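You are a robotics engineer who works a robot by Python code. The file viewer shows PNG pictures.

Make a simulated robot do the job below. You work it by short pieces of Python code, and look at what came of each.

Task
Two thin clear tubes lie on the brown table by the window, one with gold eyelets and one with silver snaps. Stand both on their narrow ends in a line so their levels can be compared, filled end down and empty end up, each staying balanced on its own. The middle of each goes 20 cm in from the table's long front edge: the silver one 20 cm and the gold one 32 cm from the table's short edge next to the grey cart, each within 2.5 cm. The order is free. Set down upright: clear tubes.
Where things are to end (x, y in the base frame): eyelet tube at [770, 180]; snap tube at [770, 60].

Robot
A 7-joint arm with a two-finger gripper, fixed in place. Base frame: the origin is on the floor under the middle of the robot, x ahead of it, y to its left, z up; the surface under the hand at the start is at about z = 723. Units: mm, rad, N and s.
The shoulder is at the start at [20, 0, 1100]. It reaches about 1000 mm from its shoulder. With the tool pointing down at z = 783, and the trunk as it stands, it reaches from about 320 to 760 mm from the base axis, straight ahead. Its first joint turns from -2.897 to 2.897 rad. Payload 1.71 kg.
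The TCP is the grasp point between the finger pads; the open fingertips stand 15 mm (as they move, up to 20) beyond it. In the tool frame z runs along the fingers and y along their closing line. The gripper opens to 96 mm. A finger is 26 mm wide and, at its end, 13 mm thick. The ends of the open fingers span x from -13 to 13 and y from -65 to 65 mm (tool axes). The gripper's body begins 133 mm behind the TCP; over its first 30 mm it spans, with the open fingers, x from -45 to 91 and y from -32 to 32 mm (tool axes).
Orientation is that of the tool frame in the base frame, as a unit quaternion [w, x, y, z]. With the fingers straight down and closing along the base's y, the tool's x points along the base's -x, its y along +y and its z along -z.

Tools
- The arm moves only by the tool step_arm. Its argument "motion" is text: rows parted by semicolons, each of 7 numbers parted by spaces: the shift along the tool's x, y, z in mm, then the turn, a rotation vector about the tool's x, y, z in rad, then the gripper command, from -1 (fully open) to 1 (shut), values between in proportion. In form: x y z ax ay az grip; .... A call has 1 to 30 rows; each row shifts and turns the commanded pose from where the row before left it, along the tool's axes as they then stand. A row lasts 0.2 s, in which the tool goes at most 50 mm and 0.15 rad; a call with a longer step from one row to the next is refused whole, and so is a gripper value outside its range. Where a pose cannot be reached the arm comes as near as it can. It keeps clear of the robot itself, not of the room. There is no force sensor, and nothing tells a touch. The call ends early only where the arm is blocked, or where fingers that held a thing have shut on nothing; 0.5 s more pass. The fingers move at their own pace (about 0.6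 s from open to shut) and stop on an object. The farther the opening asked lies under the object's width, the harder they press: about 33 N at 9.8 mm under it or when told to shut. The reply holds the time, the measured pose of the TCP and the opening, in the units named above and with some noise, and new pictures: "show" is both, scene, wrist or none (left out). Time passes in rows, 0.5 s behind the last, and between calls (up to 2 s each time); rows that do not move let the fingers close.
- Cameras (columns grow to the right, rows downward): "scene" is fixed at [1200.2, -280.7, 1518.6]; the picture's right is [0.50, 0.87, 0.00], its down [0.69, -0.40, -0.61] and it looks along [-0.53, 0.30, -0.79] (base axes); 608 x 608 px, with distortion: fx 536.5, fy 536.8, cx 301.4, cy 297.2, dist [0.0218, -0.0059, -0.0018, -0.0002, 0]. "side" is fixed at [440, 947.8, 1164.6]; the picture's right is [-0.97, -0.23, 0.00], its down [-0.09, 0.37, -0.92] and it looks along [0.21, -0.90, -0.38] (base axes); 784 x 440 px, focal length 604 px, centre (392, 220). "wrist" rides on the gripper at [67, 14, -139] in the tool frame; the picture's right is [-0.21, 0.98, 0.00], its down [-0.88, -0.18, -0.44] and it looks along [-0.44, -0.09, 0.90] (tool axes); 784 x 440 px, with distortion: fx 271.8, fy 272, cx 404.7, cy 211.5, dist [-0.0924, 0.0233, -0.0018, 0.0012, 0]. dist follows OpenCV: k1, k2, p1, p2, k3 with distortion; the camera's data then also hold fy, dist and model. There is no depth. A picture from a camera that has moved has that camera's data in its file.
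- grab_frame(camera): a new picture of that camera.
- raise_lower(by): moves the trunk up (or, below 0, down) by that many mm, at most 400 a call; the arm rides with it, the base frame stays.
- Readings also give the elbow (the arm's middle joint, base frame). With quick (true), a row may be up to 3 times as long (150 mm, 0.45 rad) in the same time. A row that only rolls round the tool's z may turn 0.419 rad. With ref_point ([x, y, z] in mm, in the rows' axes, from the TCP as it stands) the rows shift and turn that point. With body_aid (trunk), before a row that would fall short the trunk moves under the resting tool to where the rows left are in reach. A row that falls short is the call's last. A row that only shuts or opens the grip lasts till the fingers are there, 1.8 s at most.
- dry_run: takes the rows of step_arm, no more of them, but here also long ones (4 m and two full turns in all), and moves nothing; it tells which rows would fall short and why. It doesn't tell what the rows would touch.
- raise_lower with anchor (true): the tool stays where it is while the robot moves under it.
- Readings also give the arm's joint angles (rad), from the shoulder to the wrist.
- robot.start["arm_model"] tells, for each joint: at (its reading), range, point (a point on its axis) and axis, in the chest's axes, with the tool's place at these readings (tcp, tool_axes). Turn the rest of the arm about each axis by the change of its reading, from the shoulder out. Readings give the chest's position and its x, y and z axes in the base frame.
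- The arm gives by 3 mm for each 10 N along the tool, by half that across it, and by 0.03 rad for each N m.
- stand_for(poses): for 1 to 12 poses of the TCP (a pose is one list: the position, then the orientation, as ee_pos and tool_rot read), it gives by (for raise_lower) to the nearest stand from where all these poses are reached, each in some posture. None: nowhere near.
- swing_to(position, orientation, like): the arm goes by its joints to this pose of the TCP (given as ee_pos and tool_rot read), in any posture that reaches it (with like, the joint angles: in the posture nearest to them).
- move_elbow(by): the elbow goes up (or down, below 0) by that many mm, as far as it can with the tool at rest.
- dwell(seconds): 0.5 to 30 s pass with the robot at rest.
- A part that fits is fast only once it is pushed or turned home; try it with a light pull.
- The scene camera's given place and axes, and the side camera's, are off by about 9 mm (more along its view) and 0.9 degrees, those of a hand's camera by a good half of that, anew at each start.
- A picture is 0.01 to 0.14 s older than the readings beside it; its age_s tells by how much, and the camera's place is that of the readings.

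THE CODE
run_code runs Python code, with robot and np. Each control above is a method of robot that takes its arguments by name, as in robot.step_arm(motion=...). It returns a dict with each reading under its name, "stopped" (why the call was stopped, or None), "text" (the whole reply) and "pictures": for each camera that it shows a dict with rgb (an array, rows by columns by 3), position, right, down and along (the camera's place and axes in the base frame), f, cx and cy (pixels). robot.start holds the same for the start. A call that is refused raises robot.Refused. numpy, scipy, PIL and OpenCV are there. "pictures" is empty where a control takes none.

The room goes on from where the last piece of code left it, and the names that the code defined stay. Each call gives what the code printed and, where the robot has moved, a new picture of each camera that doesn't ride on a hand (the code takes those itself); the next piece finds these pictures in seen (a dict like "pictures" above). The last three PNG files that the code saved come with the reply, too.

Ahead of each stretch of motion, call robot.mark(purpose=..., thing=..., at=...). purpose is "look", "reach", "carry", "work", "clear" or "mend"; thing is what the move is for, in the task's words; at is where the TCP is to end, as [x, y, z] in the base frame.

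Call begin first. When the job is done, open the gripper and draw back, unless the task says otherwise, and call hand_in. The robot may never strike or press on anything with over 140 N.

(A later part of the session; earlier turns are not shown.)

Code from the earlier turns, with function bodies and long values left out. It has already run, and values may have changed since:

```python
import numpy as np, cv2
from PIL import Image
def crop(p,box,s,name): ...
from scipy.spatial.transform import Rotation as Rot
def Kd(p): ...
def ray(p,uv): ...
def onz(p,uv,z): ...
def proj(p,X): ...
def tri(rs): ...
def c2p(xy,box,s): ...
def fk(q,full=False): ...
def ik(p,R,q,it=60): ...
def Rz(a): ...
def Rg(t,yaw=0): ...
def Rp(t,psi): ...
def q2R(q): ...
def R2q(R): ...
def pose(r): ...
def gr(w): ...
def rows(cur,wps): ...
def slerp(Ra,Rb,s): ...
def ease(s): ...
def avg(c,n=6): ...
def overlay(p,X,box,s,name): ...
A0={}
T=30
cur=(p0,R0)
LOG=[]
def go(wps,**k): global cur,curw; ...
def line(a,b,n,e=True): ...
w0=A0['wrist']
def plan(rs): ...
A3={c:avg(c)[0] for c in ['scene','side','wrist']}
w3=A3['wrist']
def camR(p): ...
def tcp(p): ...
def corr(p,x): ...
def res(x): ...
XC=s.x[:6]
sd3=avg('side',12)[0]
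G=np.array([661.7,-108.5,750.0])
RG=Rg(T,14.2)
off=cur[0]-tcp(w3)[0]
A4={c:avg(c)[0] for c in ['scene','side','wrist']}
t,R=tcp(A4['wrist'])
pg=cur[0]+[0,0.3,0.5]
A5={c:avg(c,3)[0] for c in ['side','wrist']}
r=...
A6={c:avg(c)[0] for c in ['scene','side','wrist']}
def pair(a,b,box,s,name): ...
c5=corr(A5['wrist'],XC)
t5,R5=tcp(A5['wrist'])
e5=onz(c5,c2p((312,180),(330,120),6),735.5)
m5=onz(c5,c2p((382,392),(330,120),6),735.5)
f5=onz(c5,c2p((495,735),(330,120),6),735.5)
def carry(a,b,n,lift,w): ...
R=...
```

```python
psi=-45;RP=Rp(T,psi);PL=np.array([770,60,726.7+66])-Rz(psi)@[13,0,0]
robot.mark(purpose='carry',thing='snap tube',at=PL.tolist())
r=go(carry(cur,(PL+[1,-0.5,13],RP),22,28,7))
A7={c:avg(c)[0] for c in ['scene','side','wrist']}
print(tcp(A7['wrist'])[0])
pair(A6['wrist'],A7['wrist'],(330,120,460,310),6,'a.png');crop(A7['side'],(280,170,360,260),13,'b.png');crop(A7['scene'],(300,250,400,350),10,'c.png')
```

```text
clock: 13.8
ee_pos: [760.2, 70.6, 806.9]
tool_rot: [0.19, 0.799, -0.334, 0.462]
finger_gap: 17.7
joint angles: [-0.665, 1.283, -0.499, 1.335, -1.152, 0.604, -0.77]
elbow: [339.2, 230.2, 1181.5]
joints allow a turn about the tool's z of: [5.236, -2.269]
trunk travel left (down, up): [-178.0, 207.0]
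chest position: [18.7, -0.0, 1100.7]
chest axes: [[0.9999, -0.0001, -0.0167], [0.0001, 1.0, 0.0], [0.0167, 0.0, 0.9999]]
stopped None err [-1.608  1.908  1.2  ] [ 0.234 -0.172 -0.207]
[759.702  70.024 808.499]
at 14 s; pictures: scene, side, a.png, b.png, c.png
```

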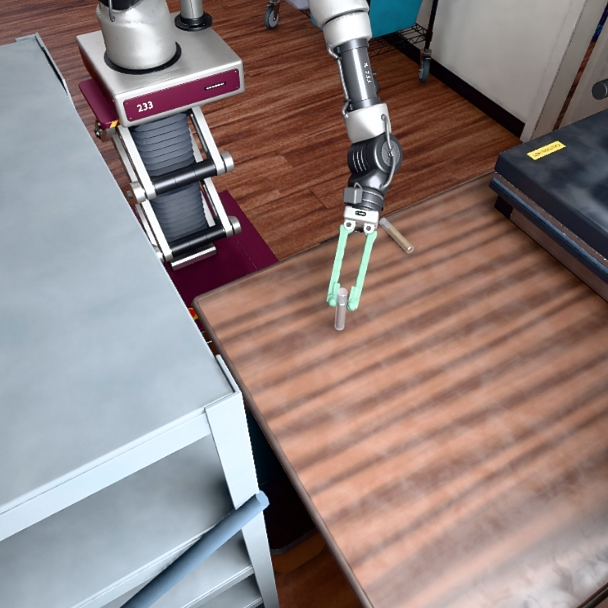

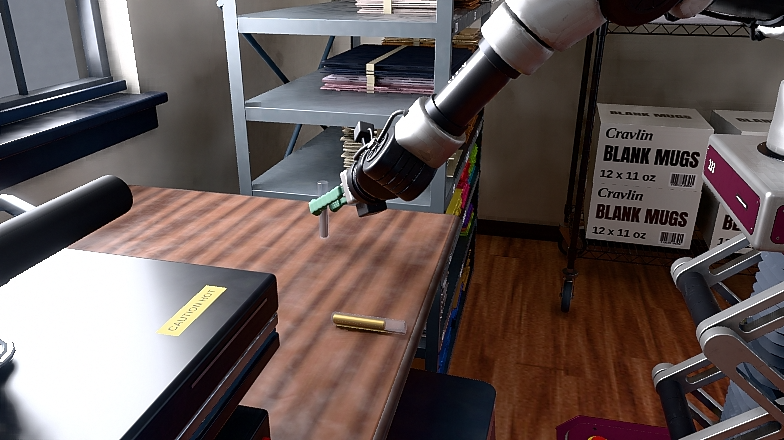

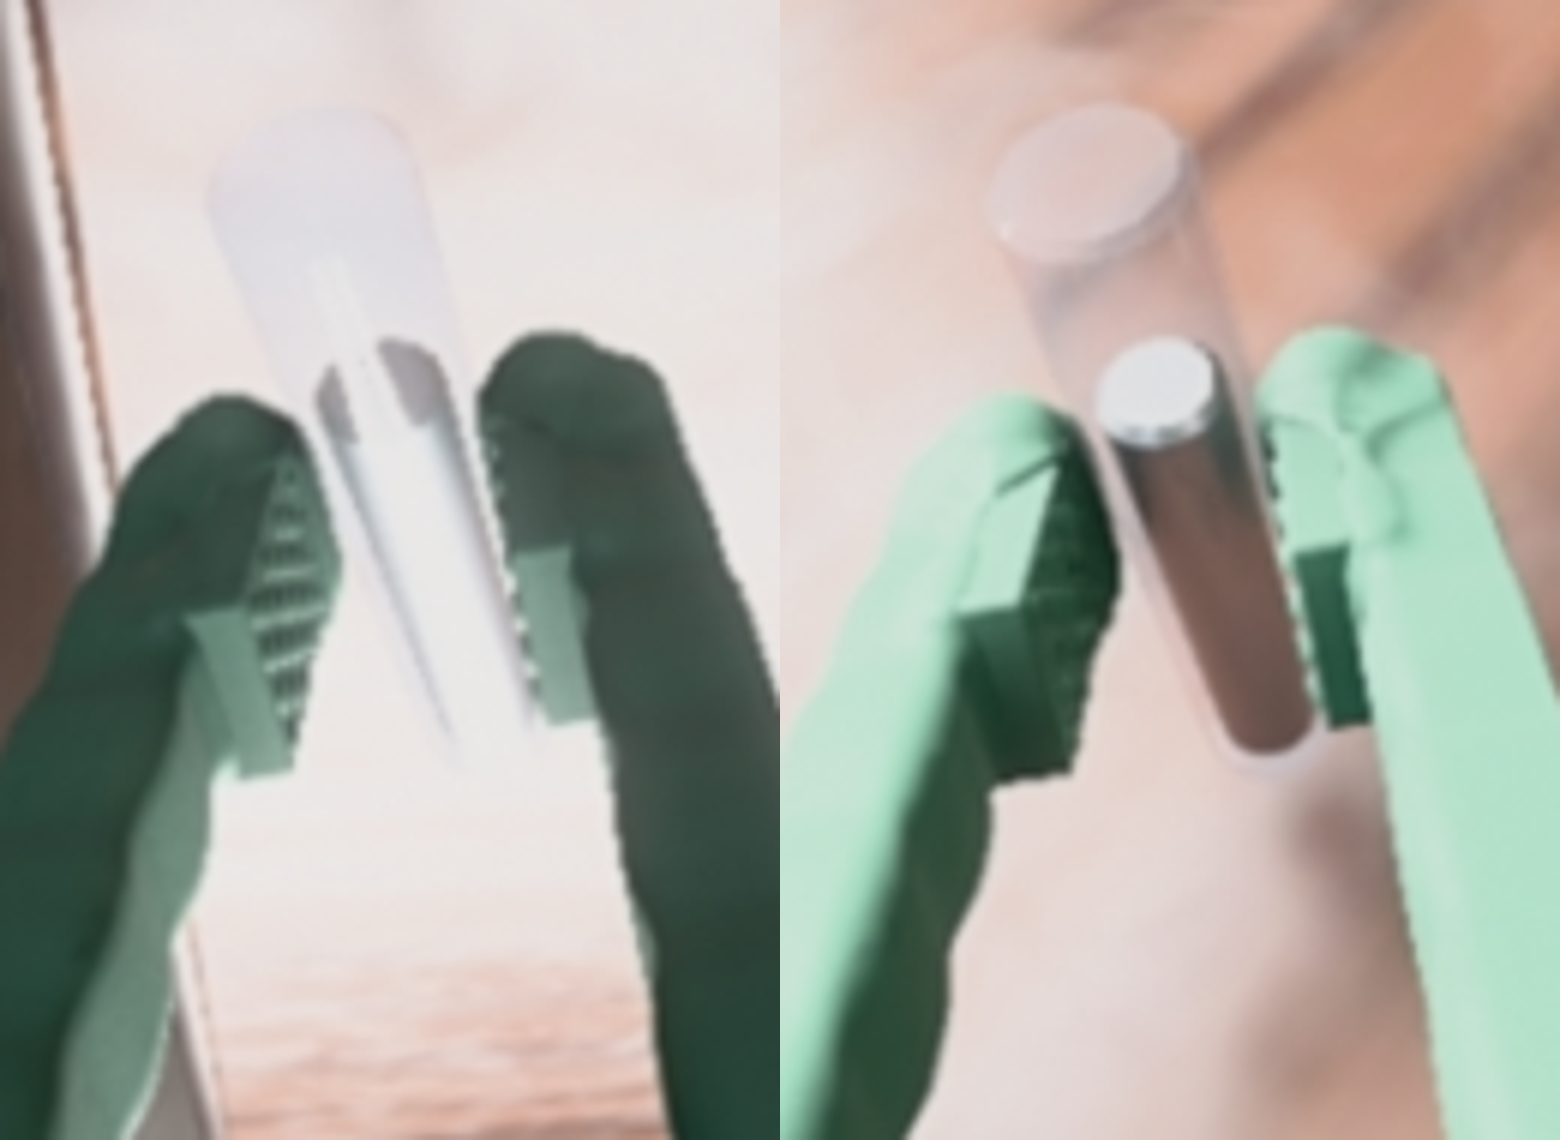

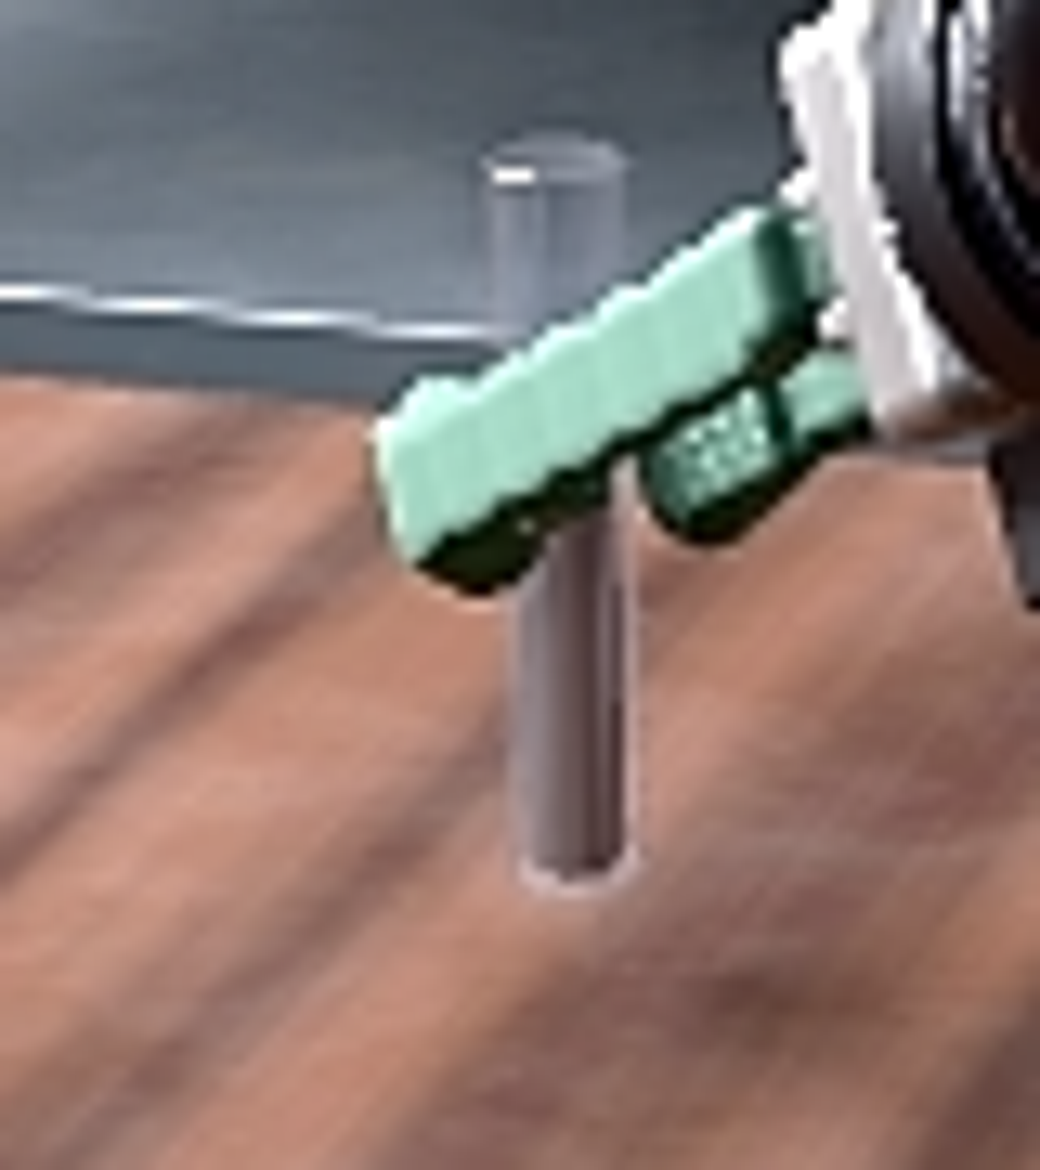

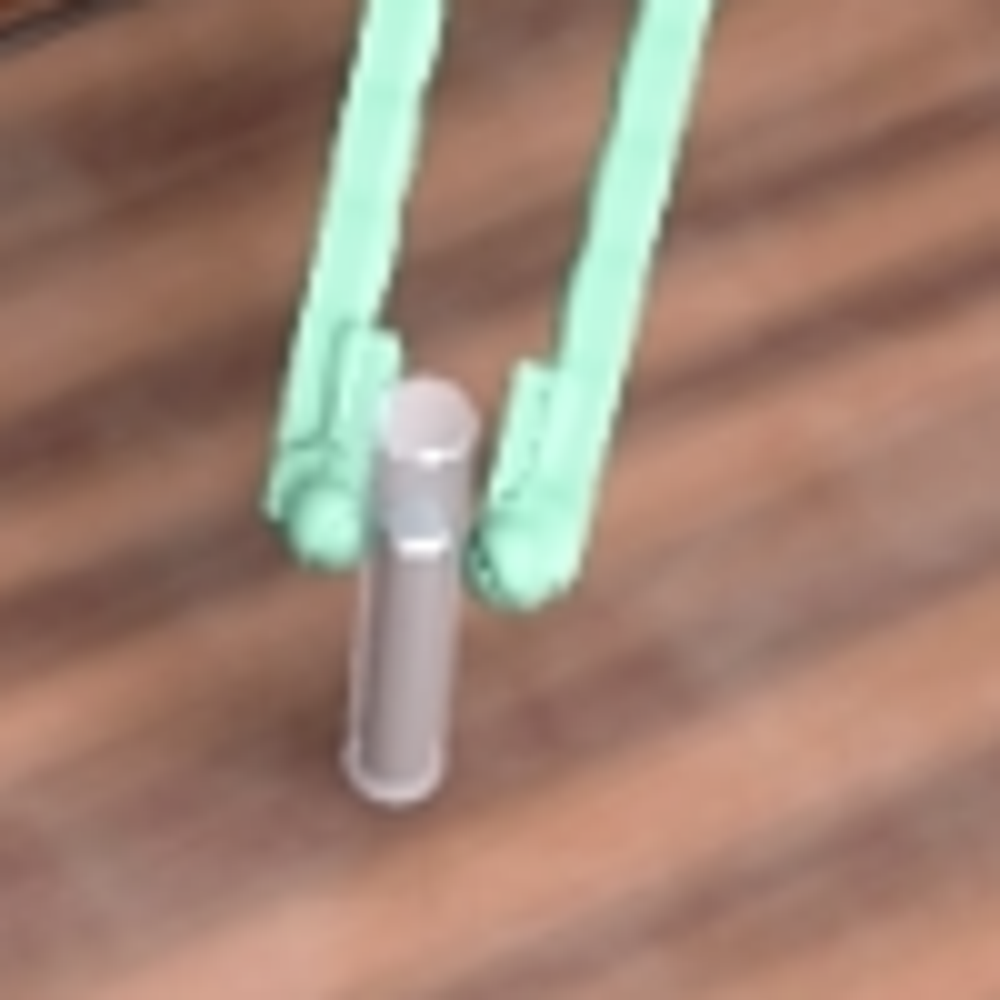

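```python
def onvert(p,uv,xy):
    o,v=ray(p,uv);k=np.dot(np.array(xy)-o[:2],v[:2])/np.dot(v[:2],v[:2]);return o+k*v
t7,R7=tcp(A7['wrist']);xy=(t7+Rz(psi)@[13,0,0])[:2];print(xy)
bias=np.array([1.2,-1.7])
for uv in ((553,157),(577,869)): print('side',onvert(A7['side'],np.array(c2p(uv,(280,170),13))-bias,xy))
for uv in ((429,417),(396,763)): print('scene',onvert(A7['scene'],np.array(c2p(uv,(300,250),10)),xy))
c7=corr(A7['wrist'],XC)
for uv in ((1091-780,180),(1272-780,730)): print('wrist',onvert(c7,c2p(uv,(330,120),6),xy))
# length from the lying tube
for uv in ((217,556),(670,556)): print(onz(A3['side'],np.array(c2p(uv,(350,150),9))-[1.2,-1.4],735.5))
print(onz(A0['side'],np.array(c2p((634,765),(300,200),6))-bias,735.5),onz(A0['side'],np.array(c2p((200,710),(300,200),6))-bias,735.5))
crop(A7['wrist'],(0,0,784,440),2,'a.png')
```

```text
[768.894  60.832]
side [770.19   61.314 843.414]
side [771.357  61.753 745.232]
scene [760.866  50.173 824.243]
scene [760.97   50.317 723.852]
wrist [768.334  60.035 846.152]
wrist [768.87   60.797 743.269]
[725.954 -94.229 735.5  ]
[ 631.802 -116.572  735.5  ]
[580.014 290.373 735.5  ] [678.556 290.799 735.5  ]
at 14 s; pictures: a.png
```

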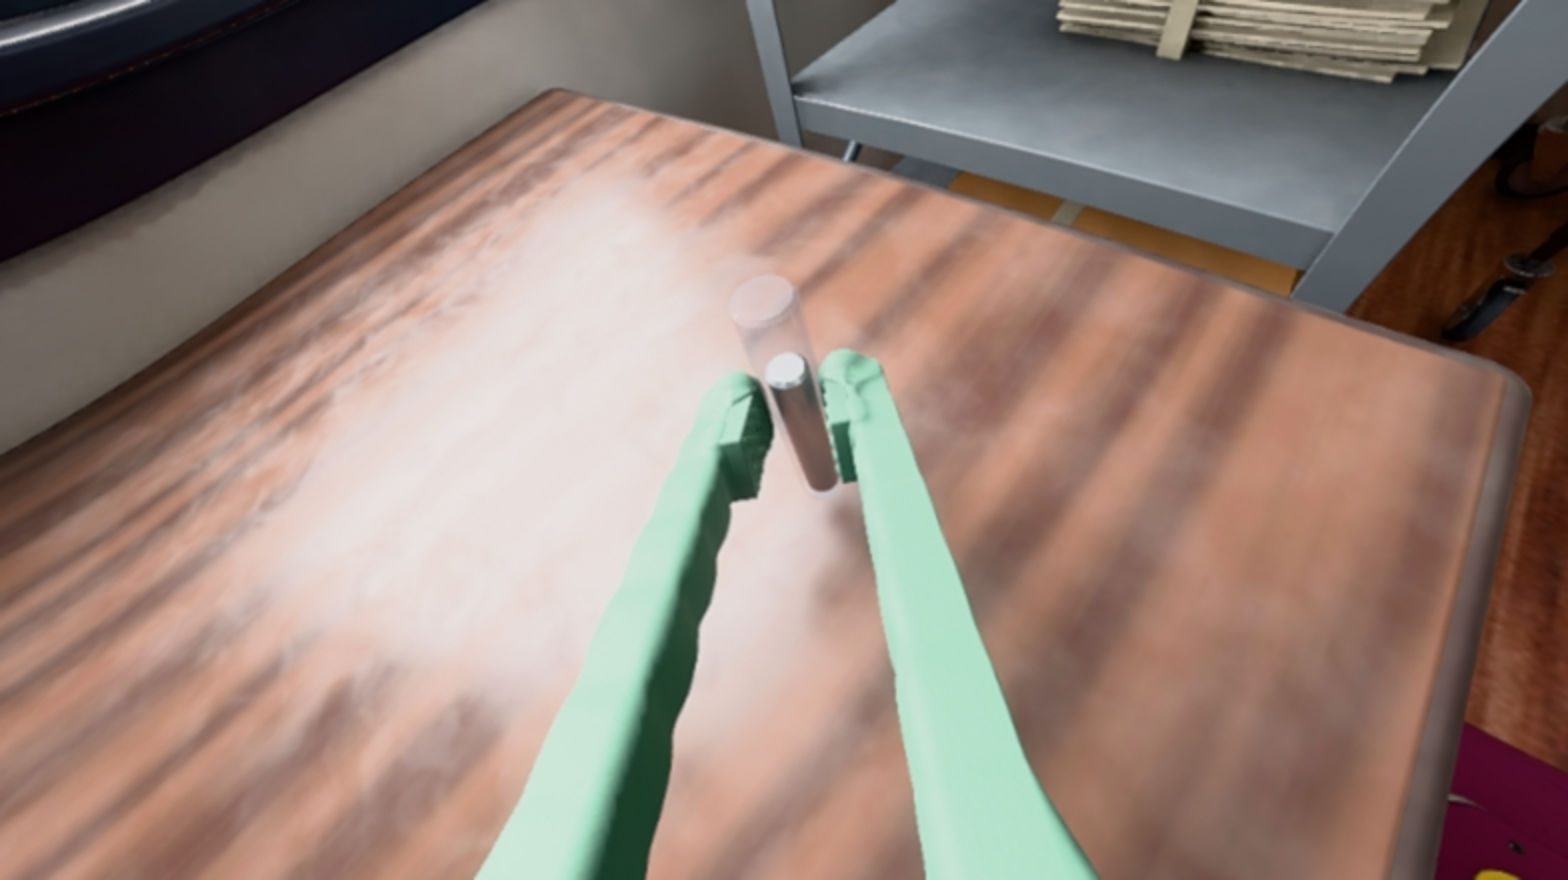

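```python
r=go(line((*cur,7),(cur[0]+[0.5,-0.5,-16.5],RP,7),5))
A8={c:avg(c)[0] for c in ['scene','side','wrist']}
print(tcp(A8['wrist'])[0])
pair(A7['wrist'],A8['wrist'],(350,130,450,290),8,'a.png');pair(A7['side'],A8['side'],(300,170,350,260),13,'b.png');pair(A7['scene'],A8['scene'],(315,280,370,350),14,'c.png')
```

```text
clock: 15.1
ee_pos: [761.3, 69.5, 790.1]
tool_rot: [0.191, 0.799, -0.334, 0.462]
finger_gap: 17.7
joint angles: [-0.661, 1.319, -0.499, 1.311, -1.152, 0.602, -0.754]
elbow: [344.7, 228.2, 1168.9]
joints allow a turn about the tool's z of: [5.236, -2.269]
trunk travel left (down, up): [-178.0, 207.0]
chest position: [18.8, -0.0, 1100.7]
chest axes: [[0.9999, -0.0001, -0.0167], [0.0001, 1.0, 0.0], [0.0167, 0.0, 0.9999]]
stopped None err [-1.008  1.308  0.9  ] [ 0.142 -0.134 -0.26 ]
[760.955  69.792 791.658]
at 15 s; pictures: scene, side, a.png, b.png, c.png
```

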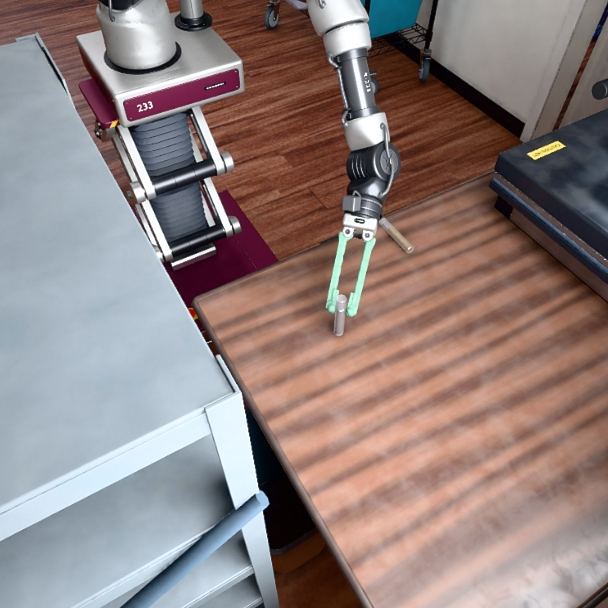

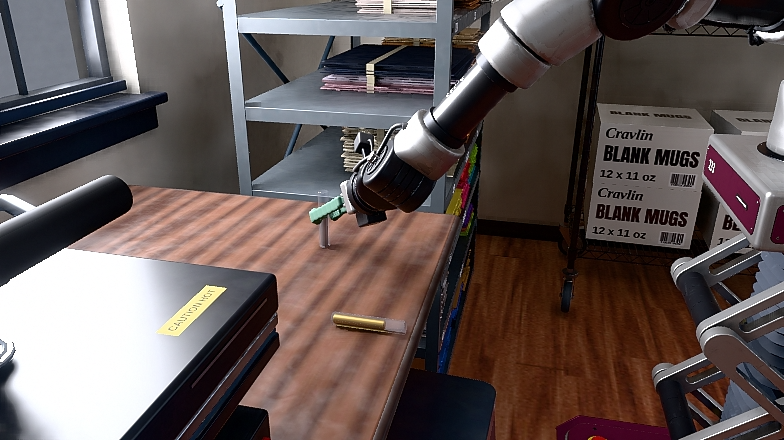

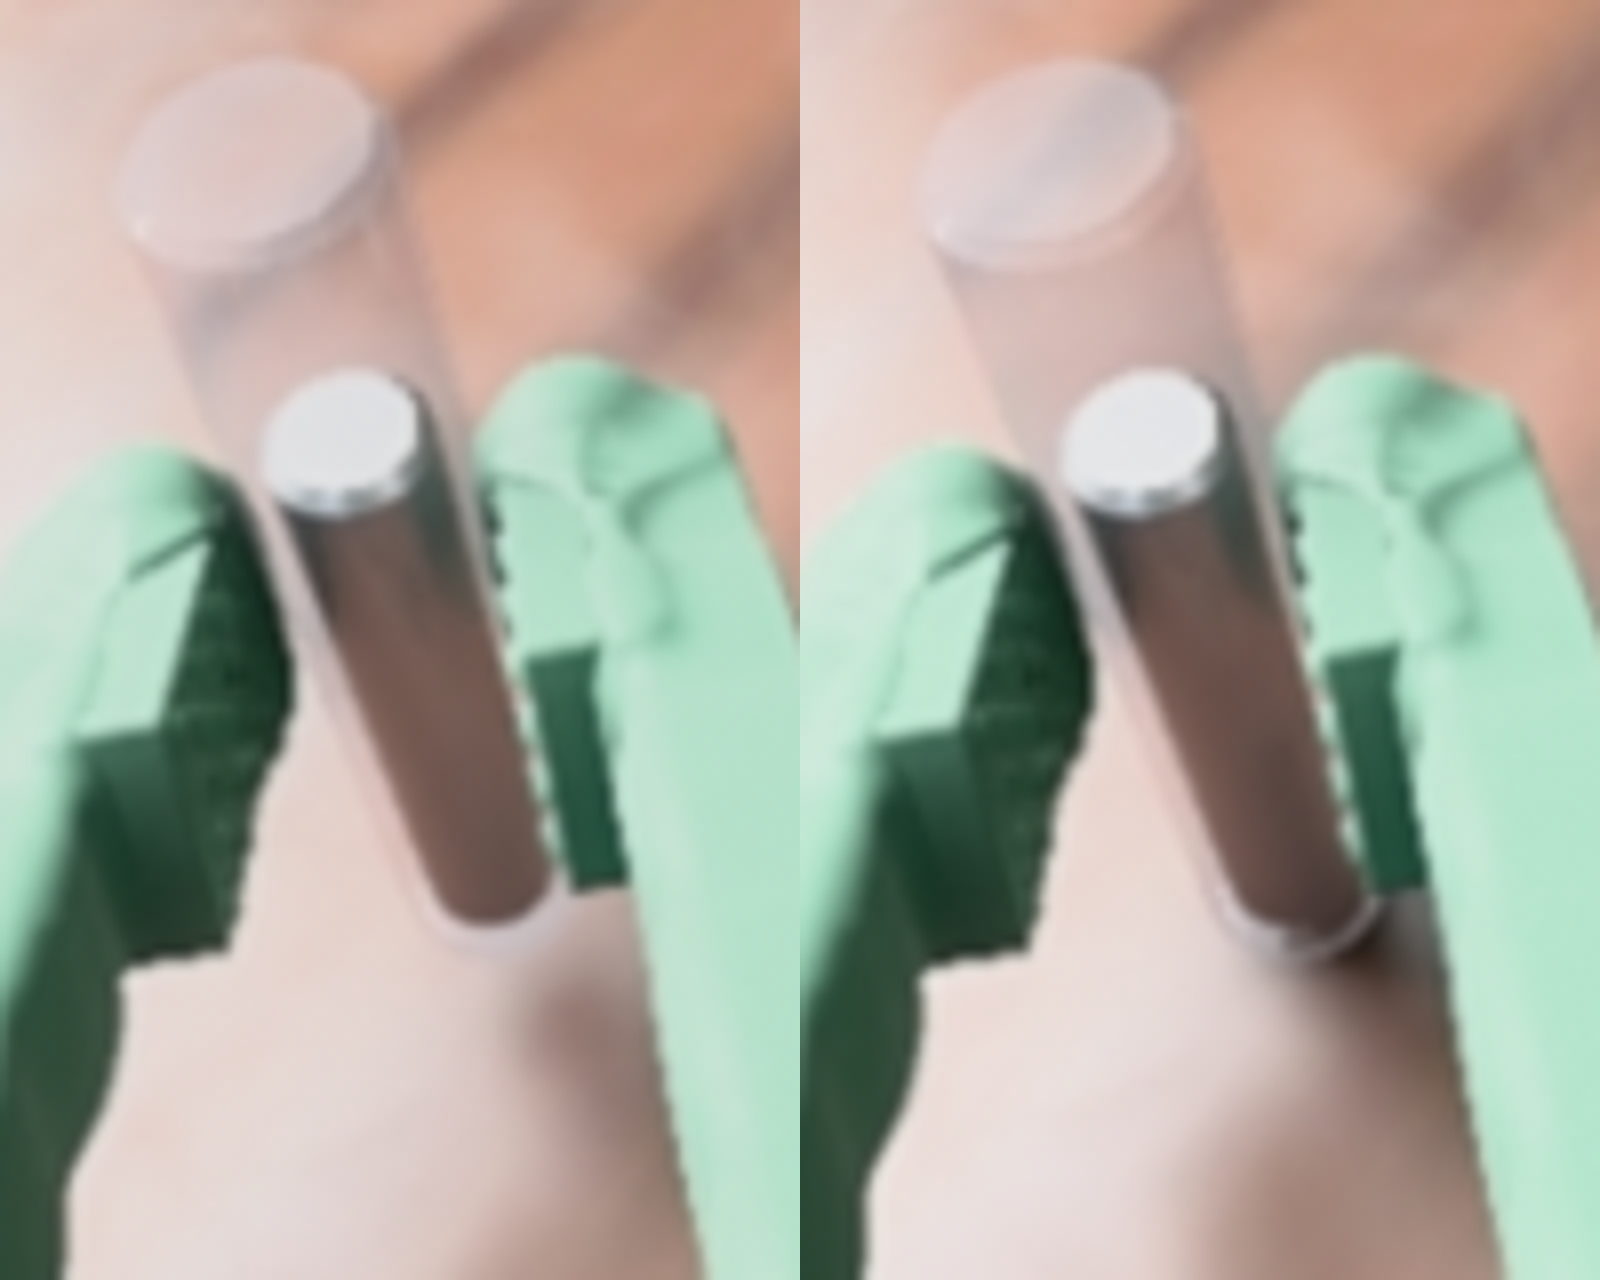

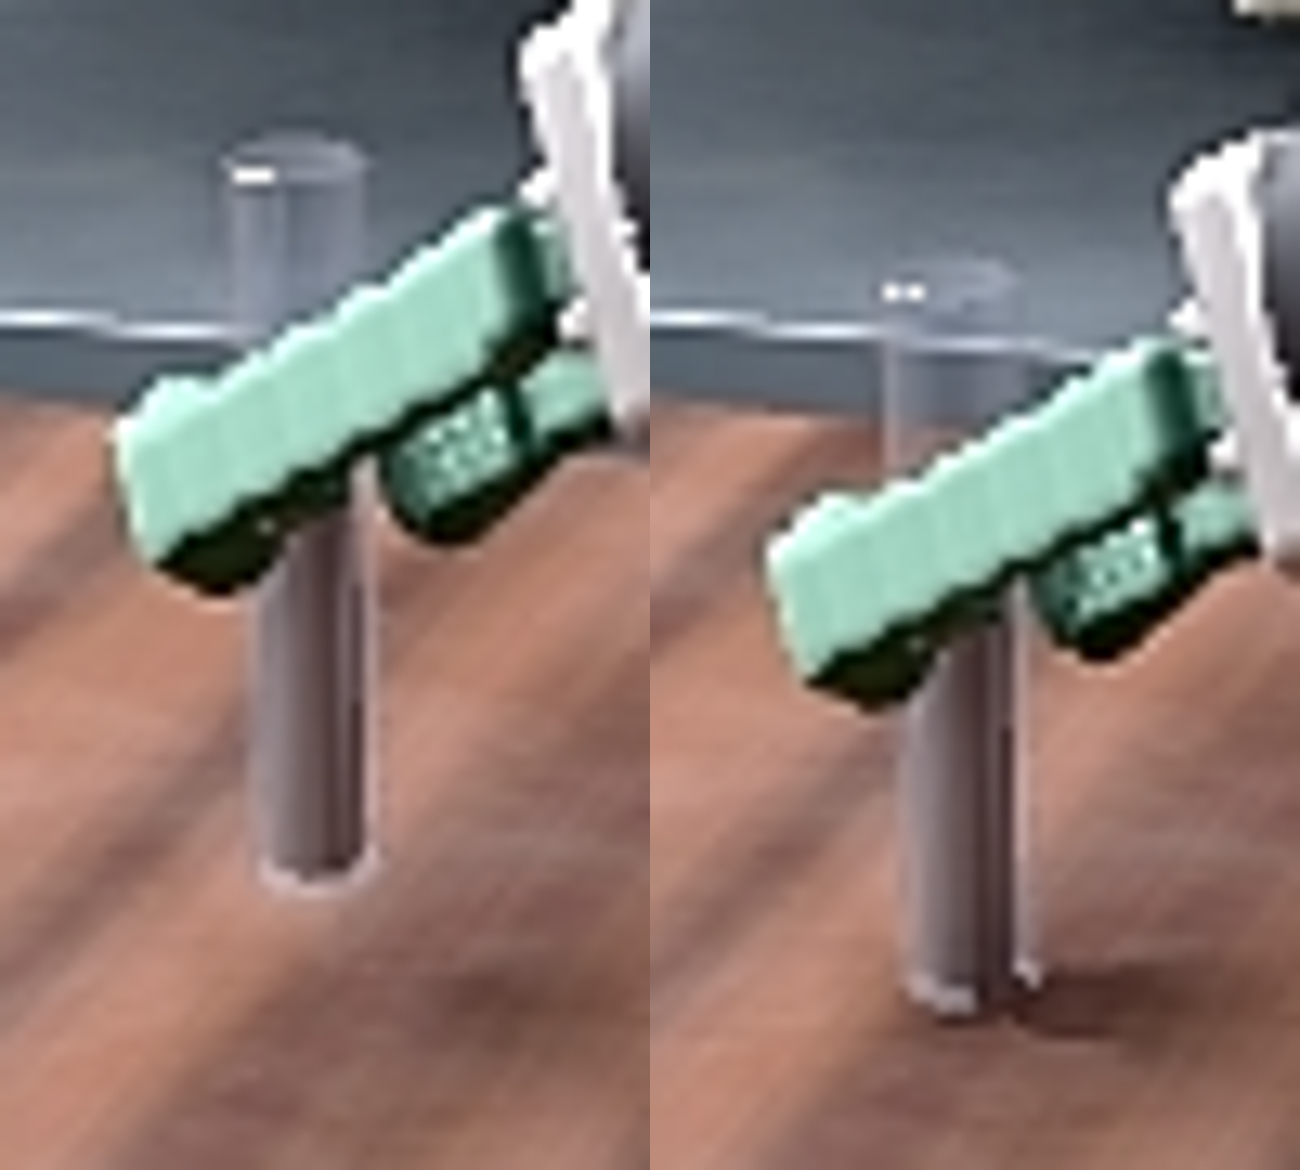

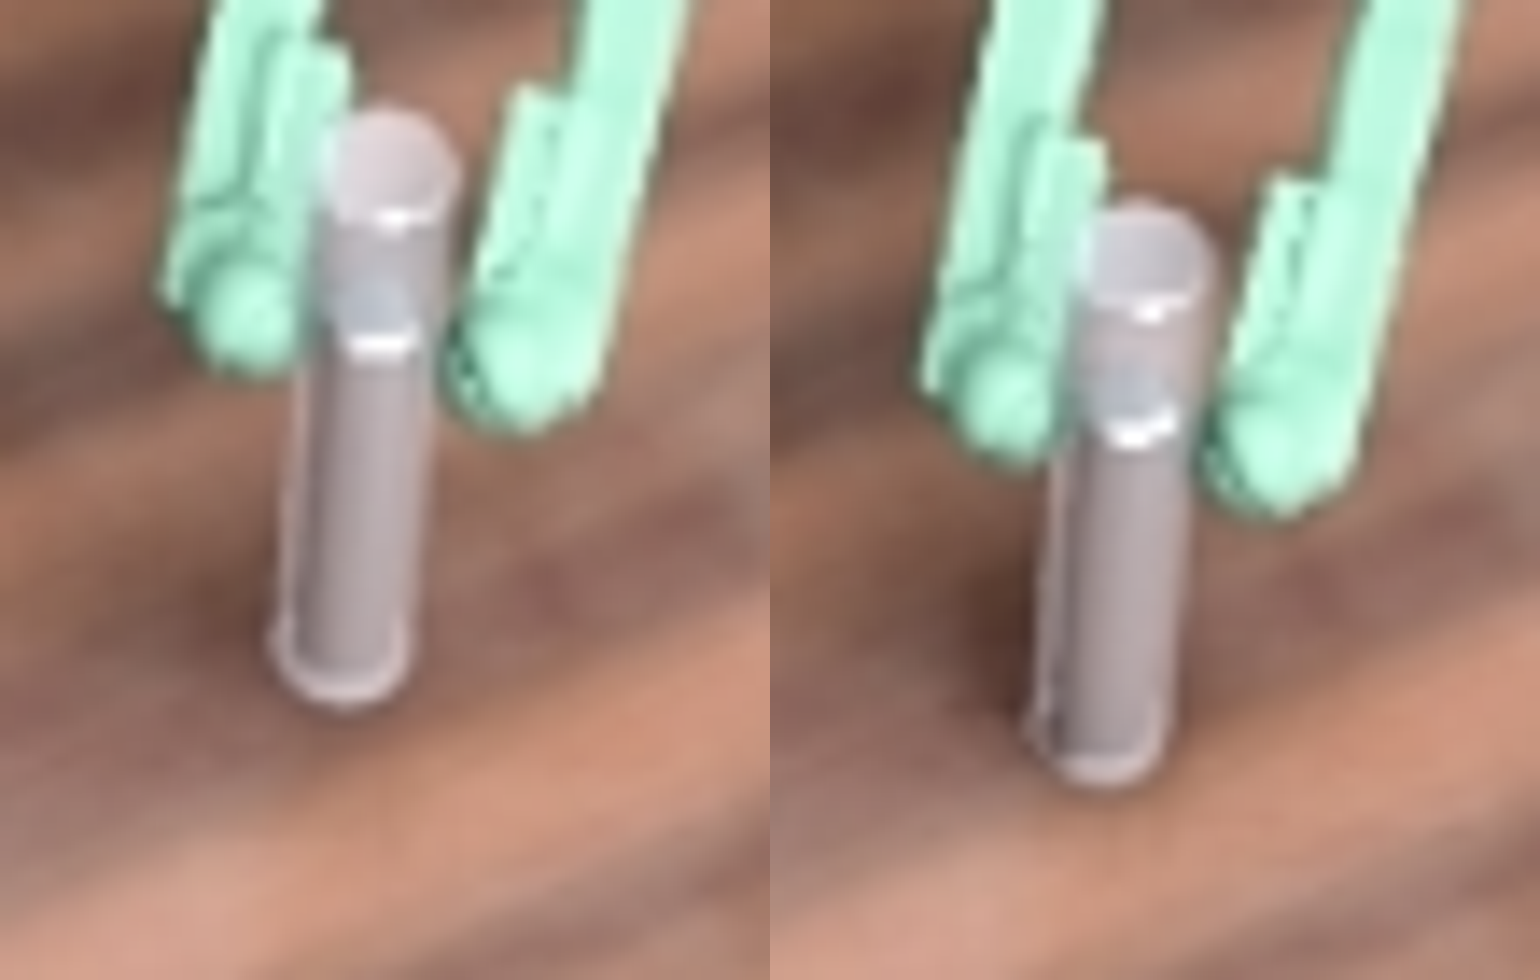

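```python
r=go(line((*cur,7),(cur[0]+[0,0,-2.2],RP,7),2))
A9={c:avg(c)[0] for c in ['scene','side','wrist']}
print(tcp(A9['wrist'])[0])
def shift(a,b,box):
    f=lambda p:cv2.cvtColor(p['rgb'],cv2.COLOR_RGB2GRAY)[box[1]:box[3],box[0]:box[2]].astype(np.float32)
    M=np.eye(2,3,dtype=np.float32)
    return cv2.findTransformECC(f(a),f(b),M,cv2.MOTION_TRANSLATION,(3,200,1e-6),None,3)[1][:,2]
def green(p,box):
    g=p['rgb'][box[1]:box[3],box[0]:box[2]].astype(float);m=np.clip(g[...,1]-np.maximum(g[...,0],g[...,2])-5,0,None)
    y,x=np.mgrid[box[1]:box[3],box[0]:box[2]];return np.array([(m*x).sum(),(m*y).sum()])/m.sum()
print([green(A['side'],(295,175,352,240)) for A in (A7,A8,A9)])
print('tube in hand',shift(A8['wrist'],A9['wrist'],(380,172,406,200)))
pair(A8['wrist'],A9['wrist'],(350,130,450,290),8,'a.png');pair(A8['side'],A9['side'],(300,170,350,260),13,'b.png')
```

```text
clock: 15.6
ee_pos: [761.1, 70.0, 790.0]
tool_rot: [0.191, 0.798, -0.333, 0.464]
finger_gap: 17.7
joint angles: [-0.661, 1.321, -0.501, 1.309, -1.152, 0.606, -0.752]
elbow: [344.9, 229.6, 1169.0]
joints allow a turn about the tool's z of: [5.236, -2.269]
trunk travel left (down, up): [-178.0, 207.0]
chest position: [18.5, -0.0, 1100.7]
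chest axes: [[0.9999, -0.0001, -0.0164], [0.0001, 1.0, 0.0], [0.0164, 0.0, 0.9999]]
stopped None err [-1.208  1.808  3.   ] [-0.009 -0.348 -0.162]
[760.275  71.235 790.602]
[array([327.157, 201.01 ]), array([326.84 , 210.102]), array([326.721, 210.49 ])]
tube in hand [ 0.021 -0.012]
at 16 s; pictures: scene, side, a.png, b.png
```

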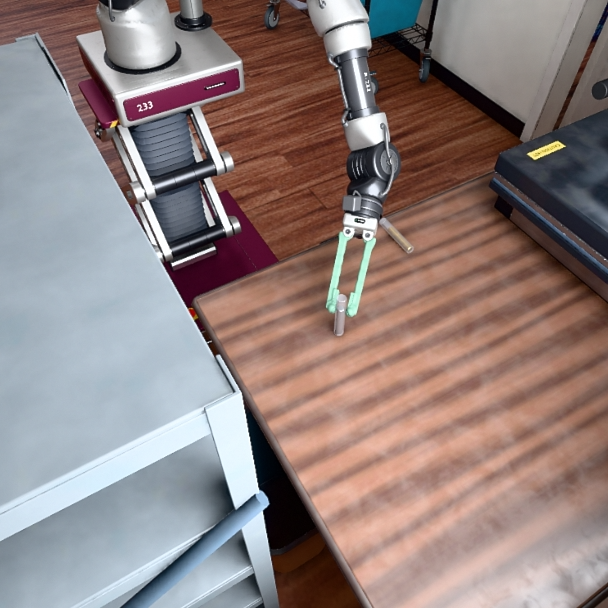

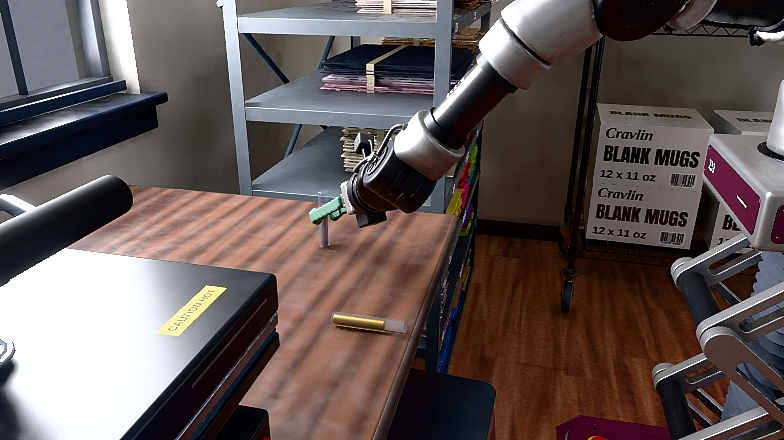

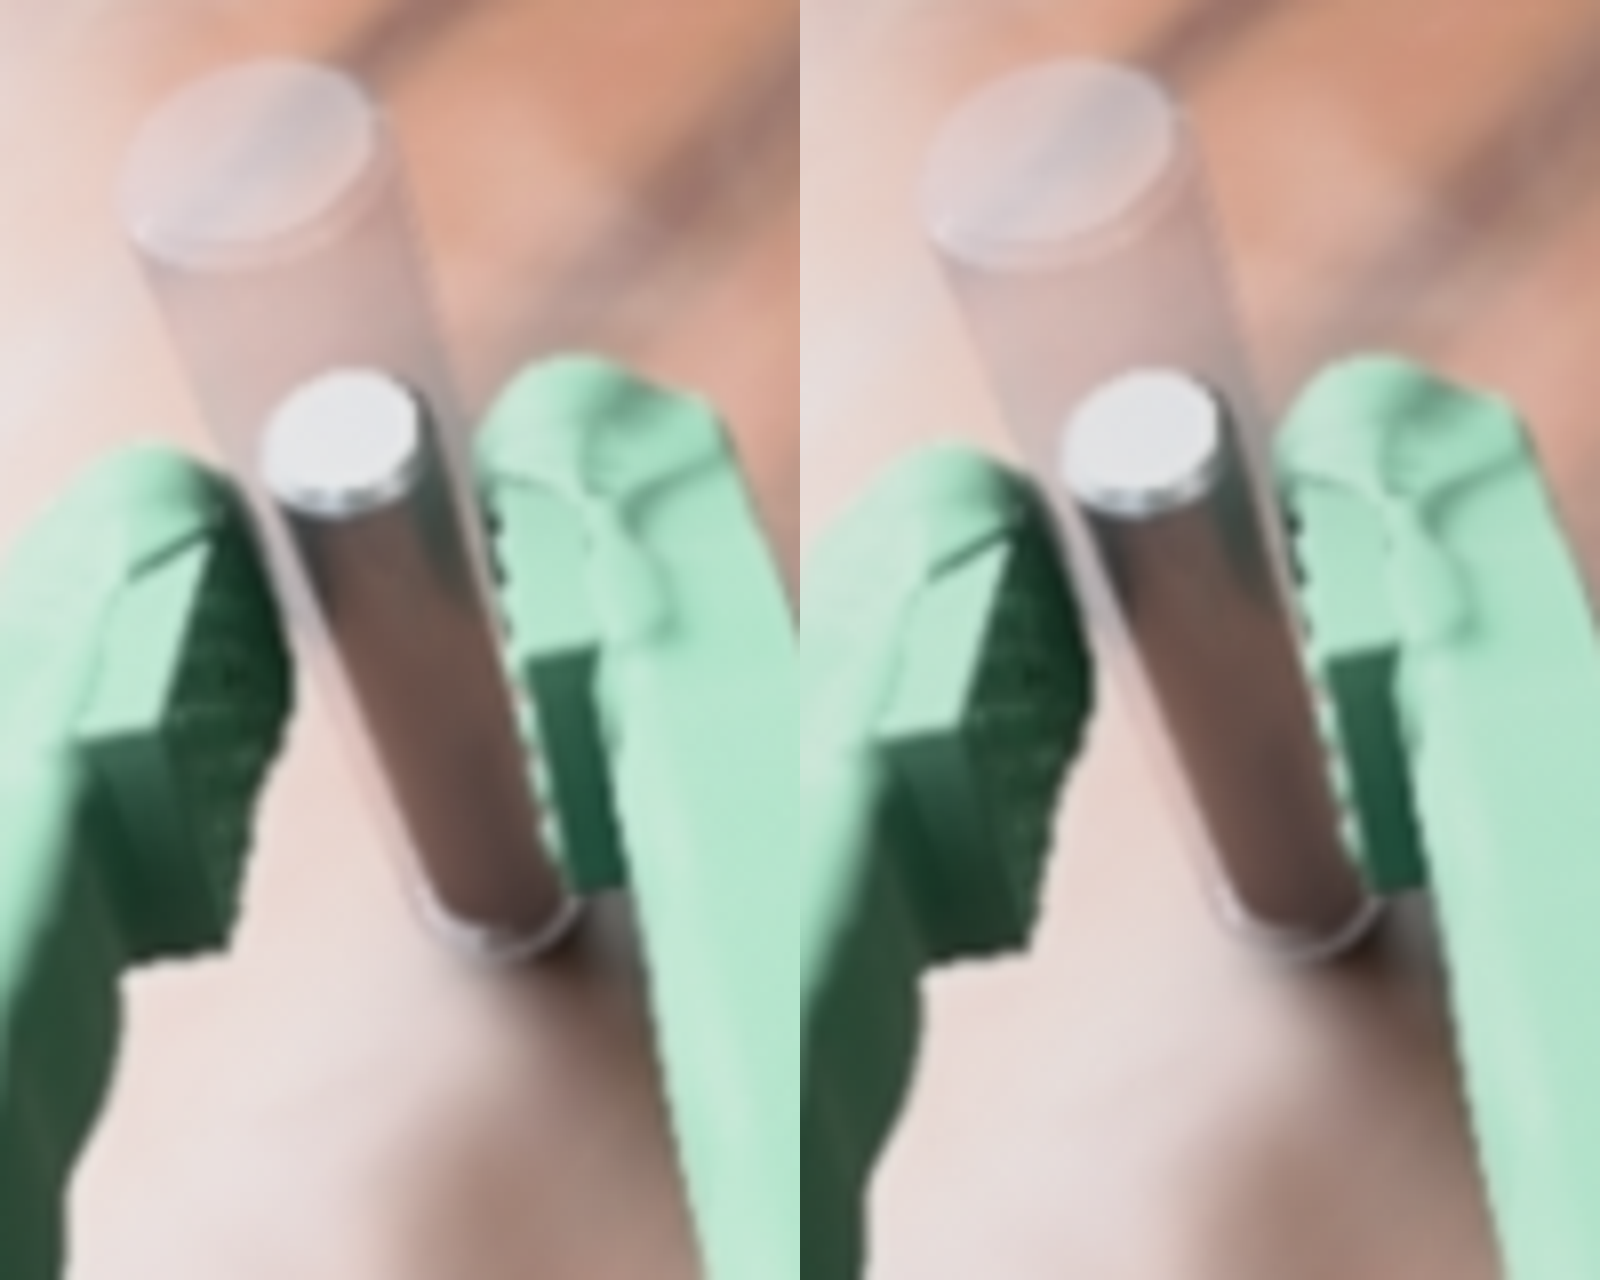

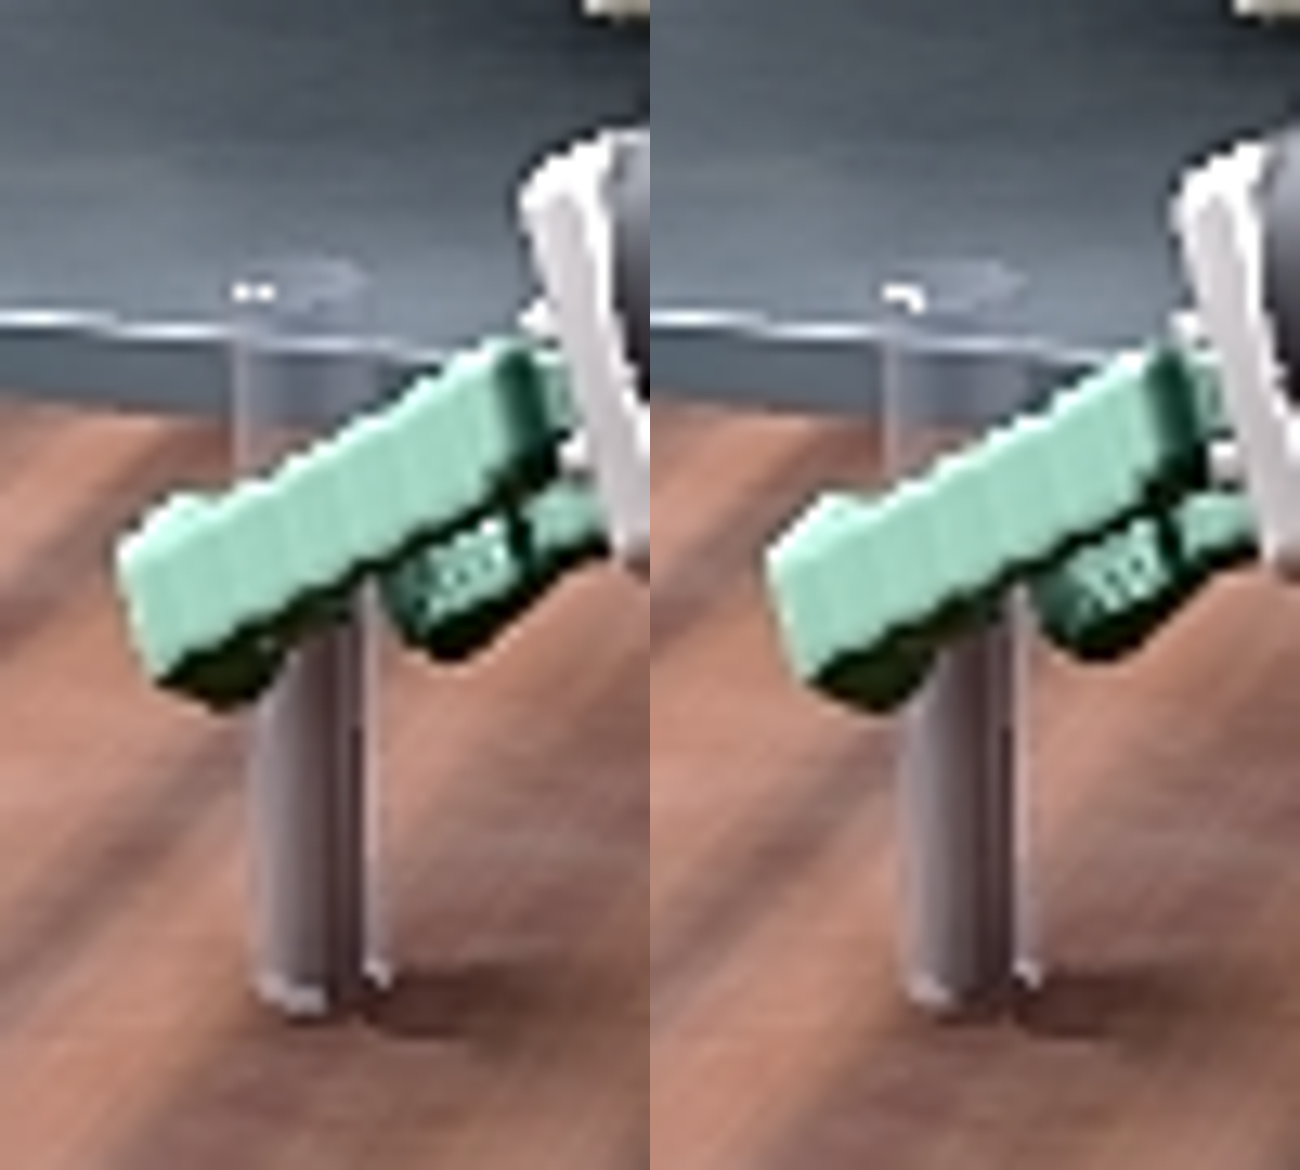

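```python
robot.mark(purpose='clear',thing='snap tube',at=(cur[0]-60*RP[:,2]).tolist())
p=cur[0]
r=go([(p+[0,0,0.8],RP,13),(p+[0,0,1],RP,17.5),(p+[0,0,1],RP,22),(p+[0,0,1],RP,32),(p+[0,0,1]-3*RP[:,2],RP,50)])
A10={c:avg(c,3)[0] for c in ['scene','side','wrist']}
pair(A9['wrist'],A10['wrist'],(330,130,480,290),5,'a.png');pair(A9['side'],A10['side'],(295,170,355,260),12,'b.png')
c0=corr(w0,XC)
print(onz(c0,c2p((1498,62),(260,60),4),735.5),onz(c0,c2p((1458,372),(260,60),4),735.5))
print('gold moved',shift(A0['side'],A10['side'],(325,305,412,340)))
```

```text
clock: 17.4
ee_pos: [759.3, 69.8, 789.9]
tool_rot: [0.191, 0.8, -0.331, 0.463]
finger_gap: 50.4
joint angles: [-0.665, 1.319, -0.497, 1.312, -1.15, 0.607, -0.756]
elbow: [344.4, 232.7, 1164.8]
joints allow a turn about the tool's z of: [5.236, -2.269]
trunk travel left (down, up): [-178.0, 207.0]
chest position: [18.8, -0.1, 1100.7]
chest axes: [[0.9999, -0.0001, -0.0167], [0.0001, 1.0, 0.0001], [0.0167, -0.0001, 0.9999]]
stopped None err [-1.17 -0.23  0.4 ] [-0.033 -0.107  0.075]
[577.426 296.457 735.5  ] [679.056 296.91  735.5  ]
gold moved [-0.031  0.009]
at 17 s; pictures: scene, side, a.png, b.png
```

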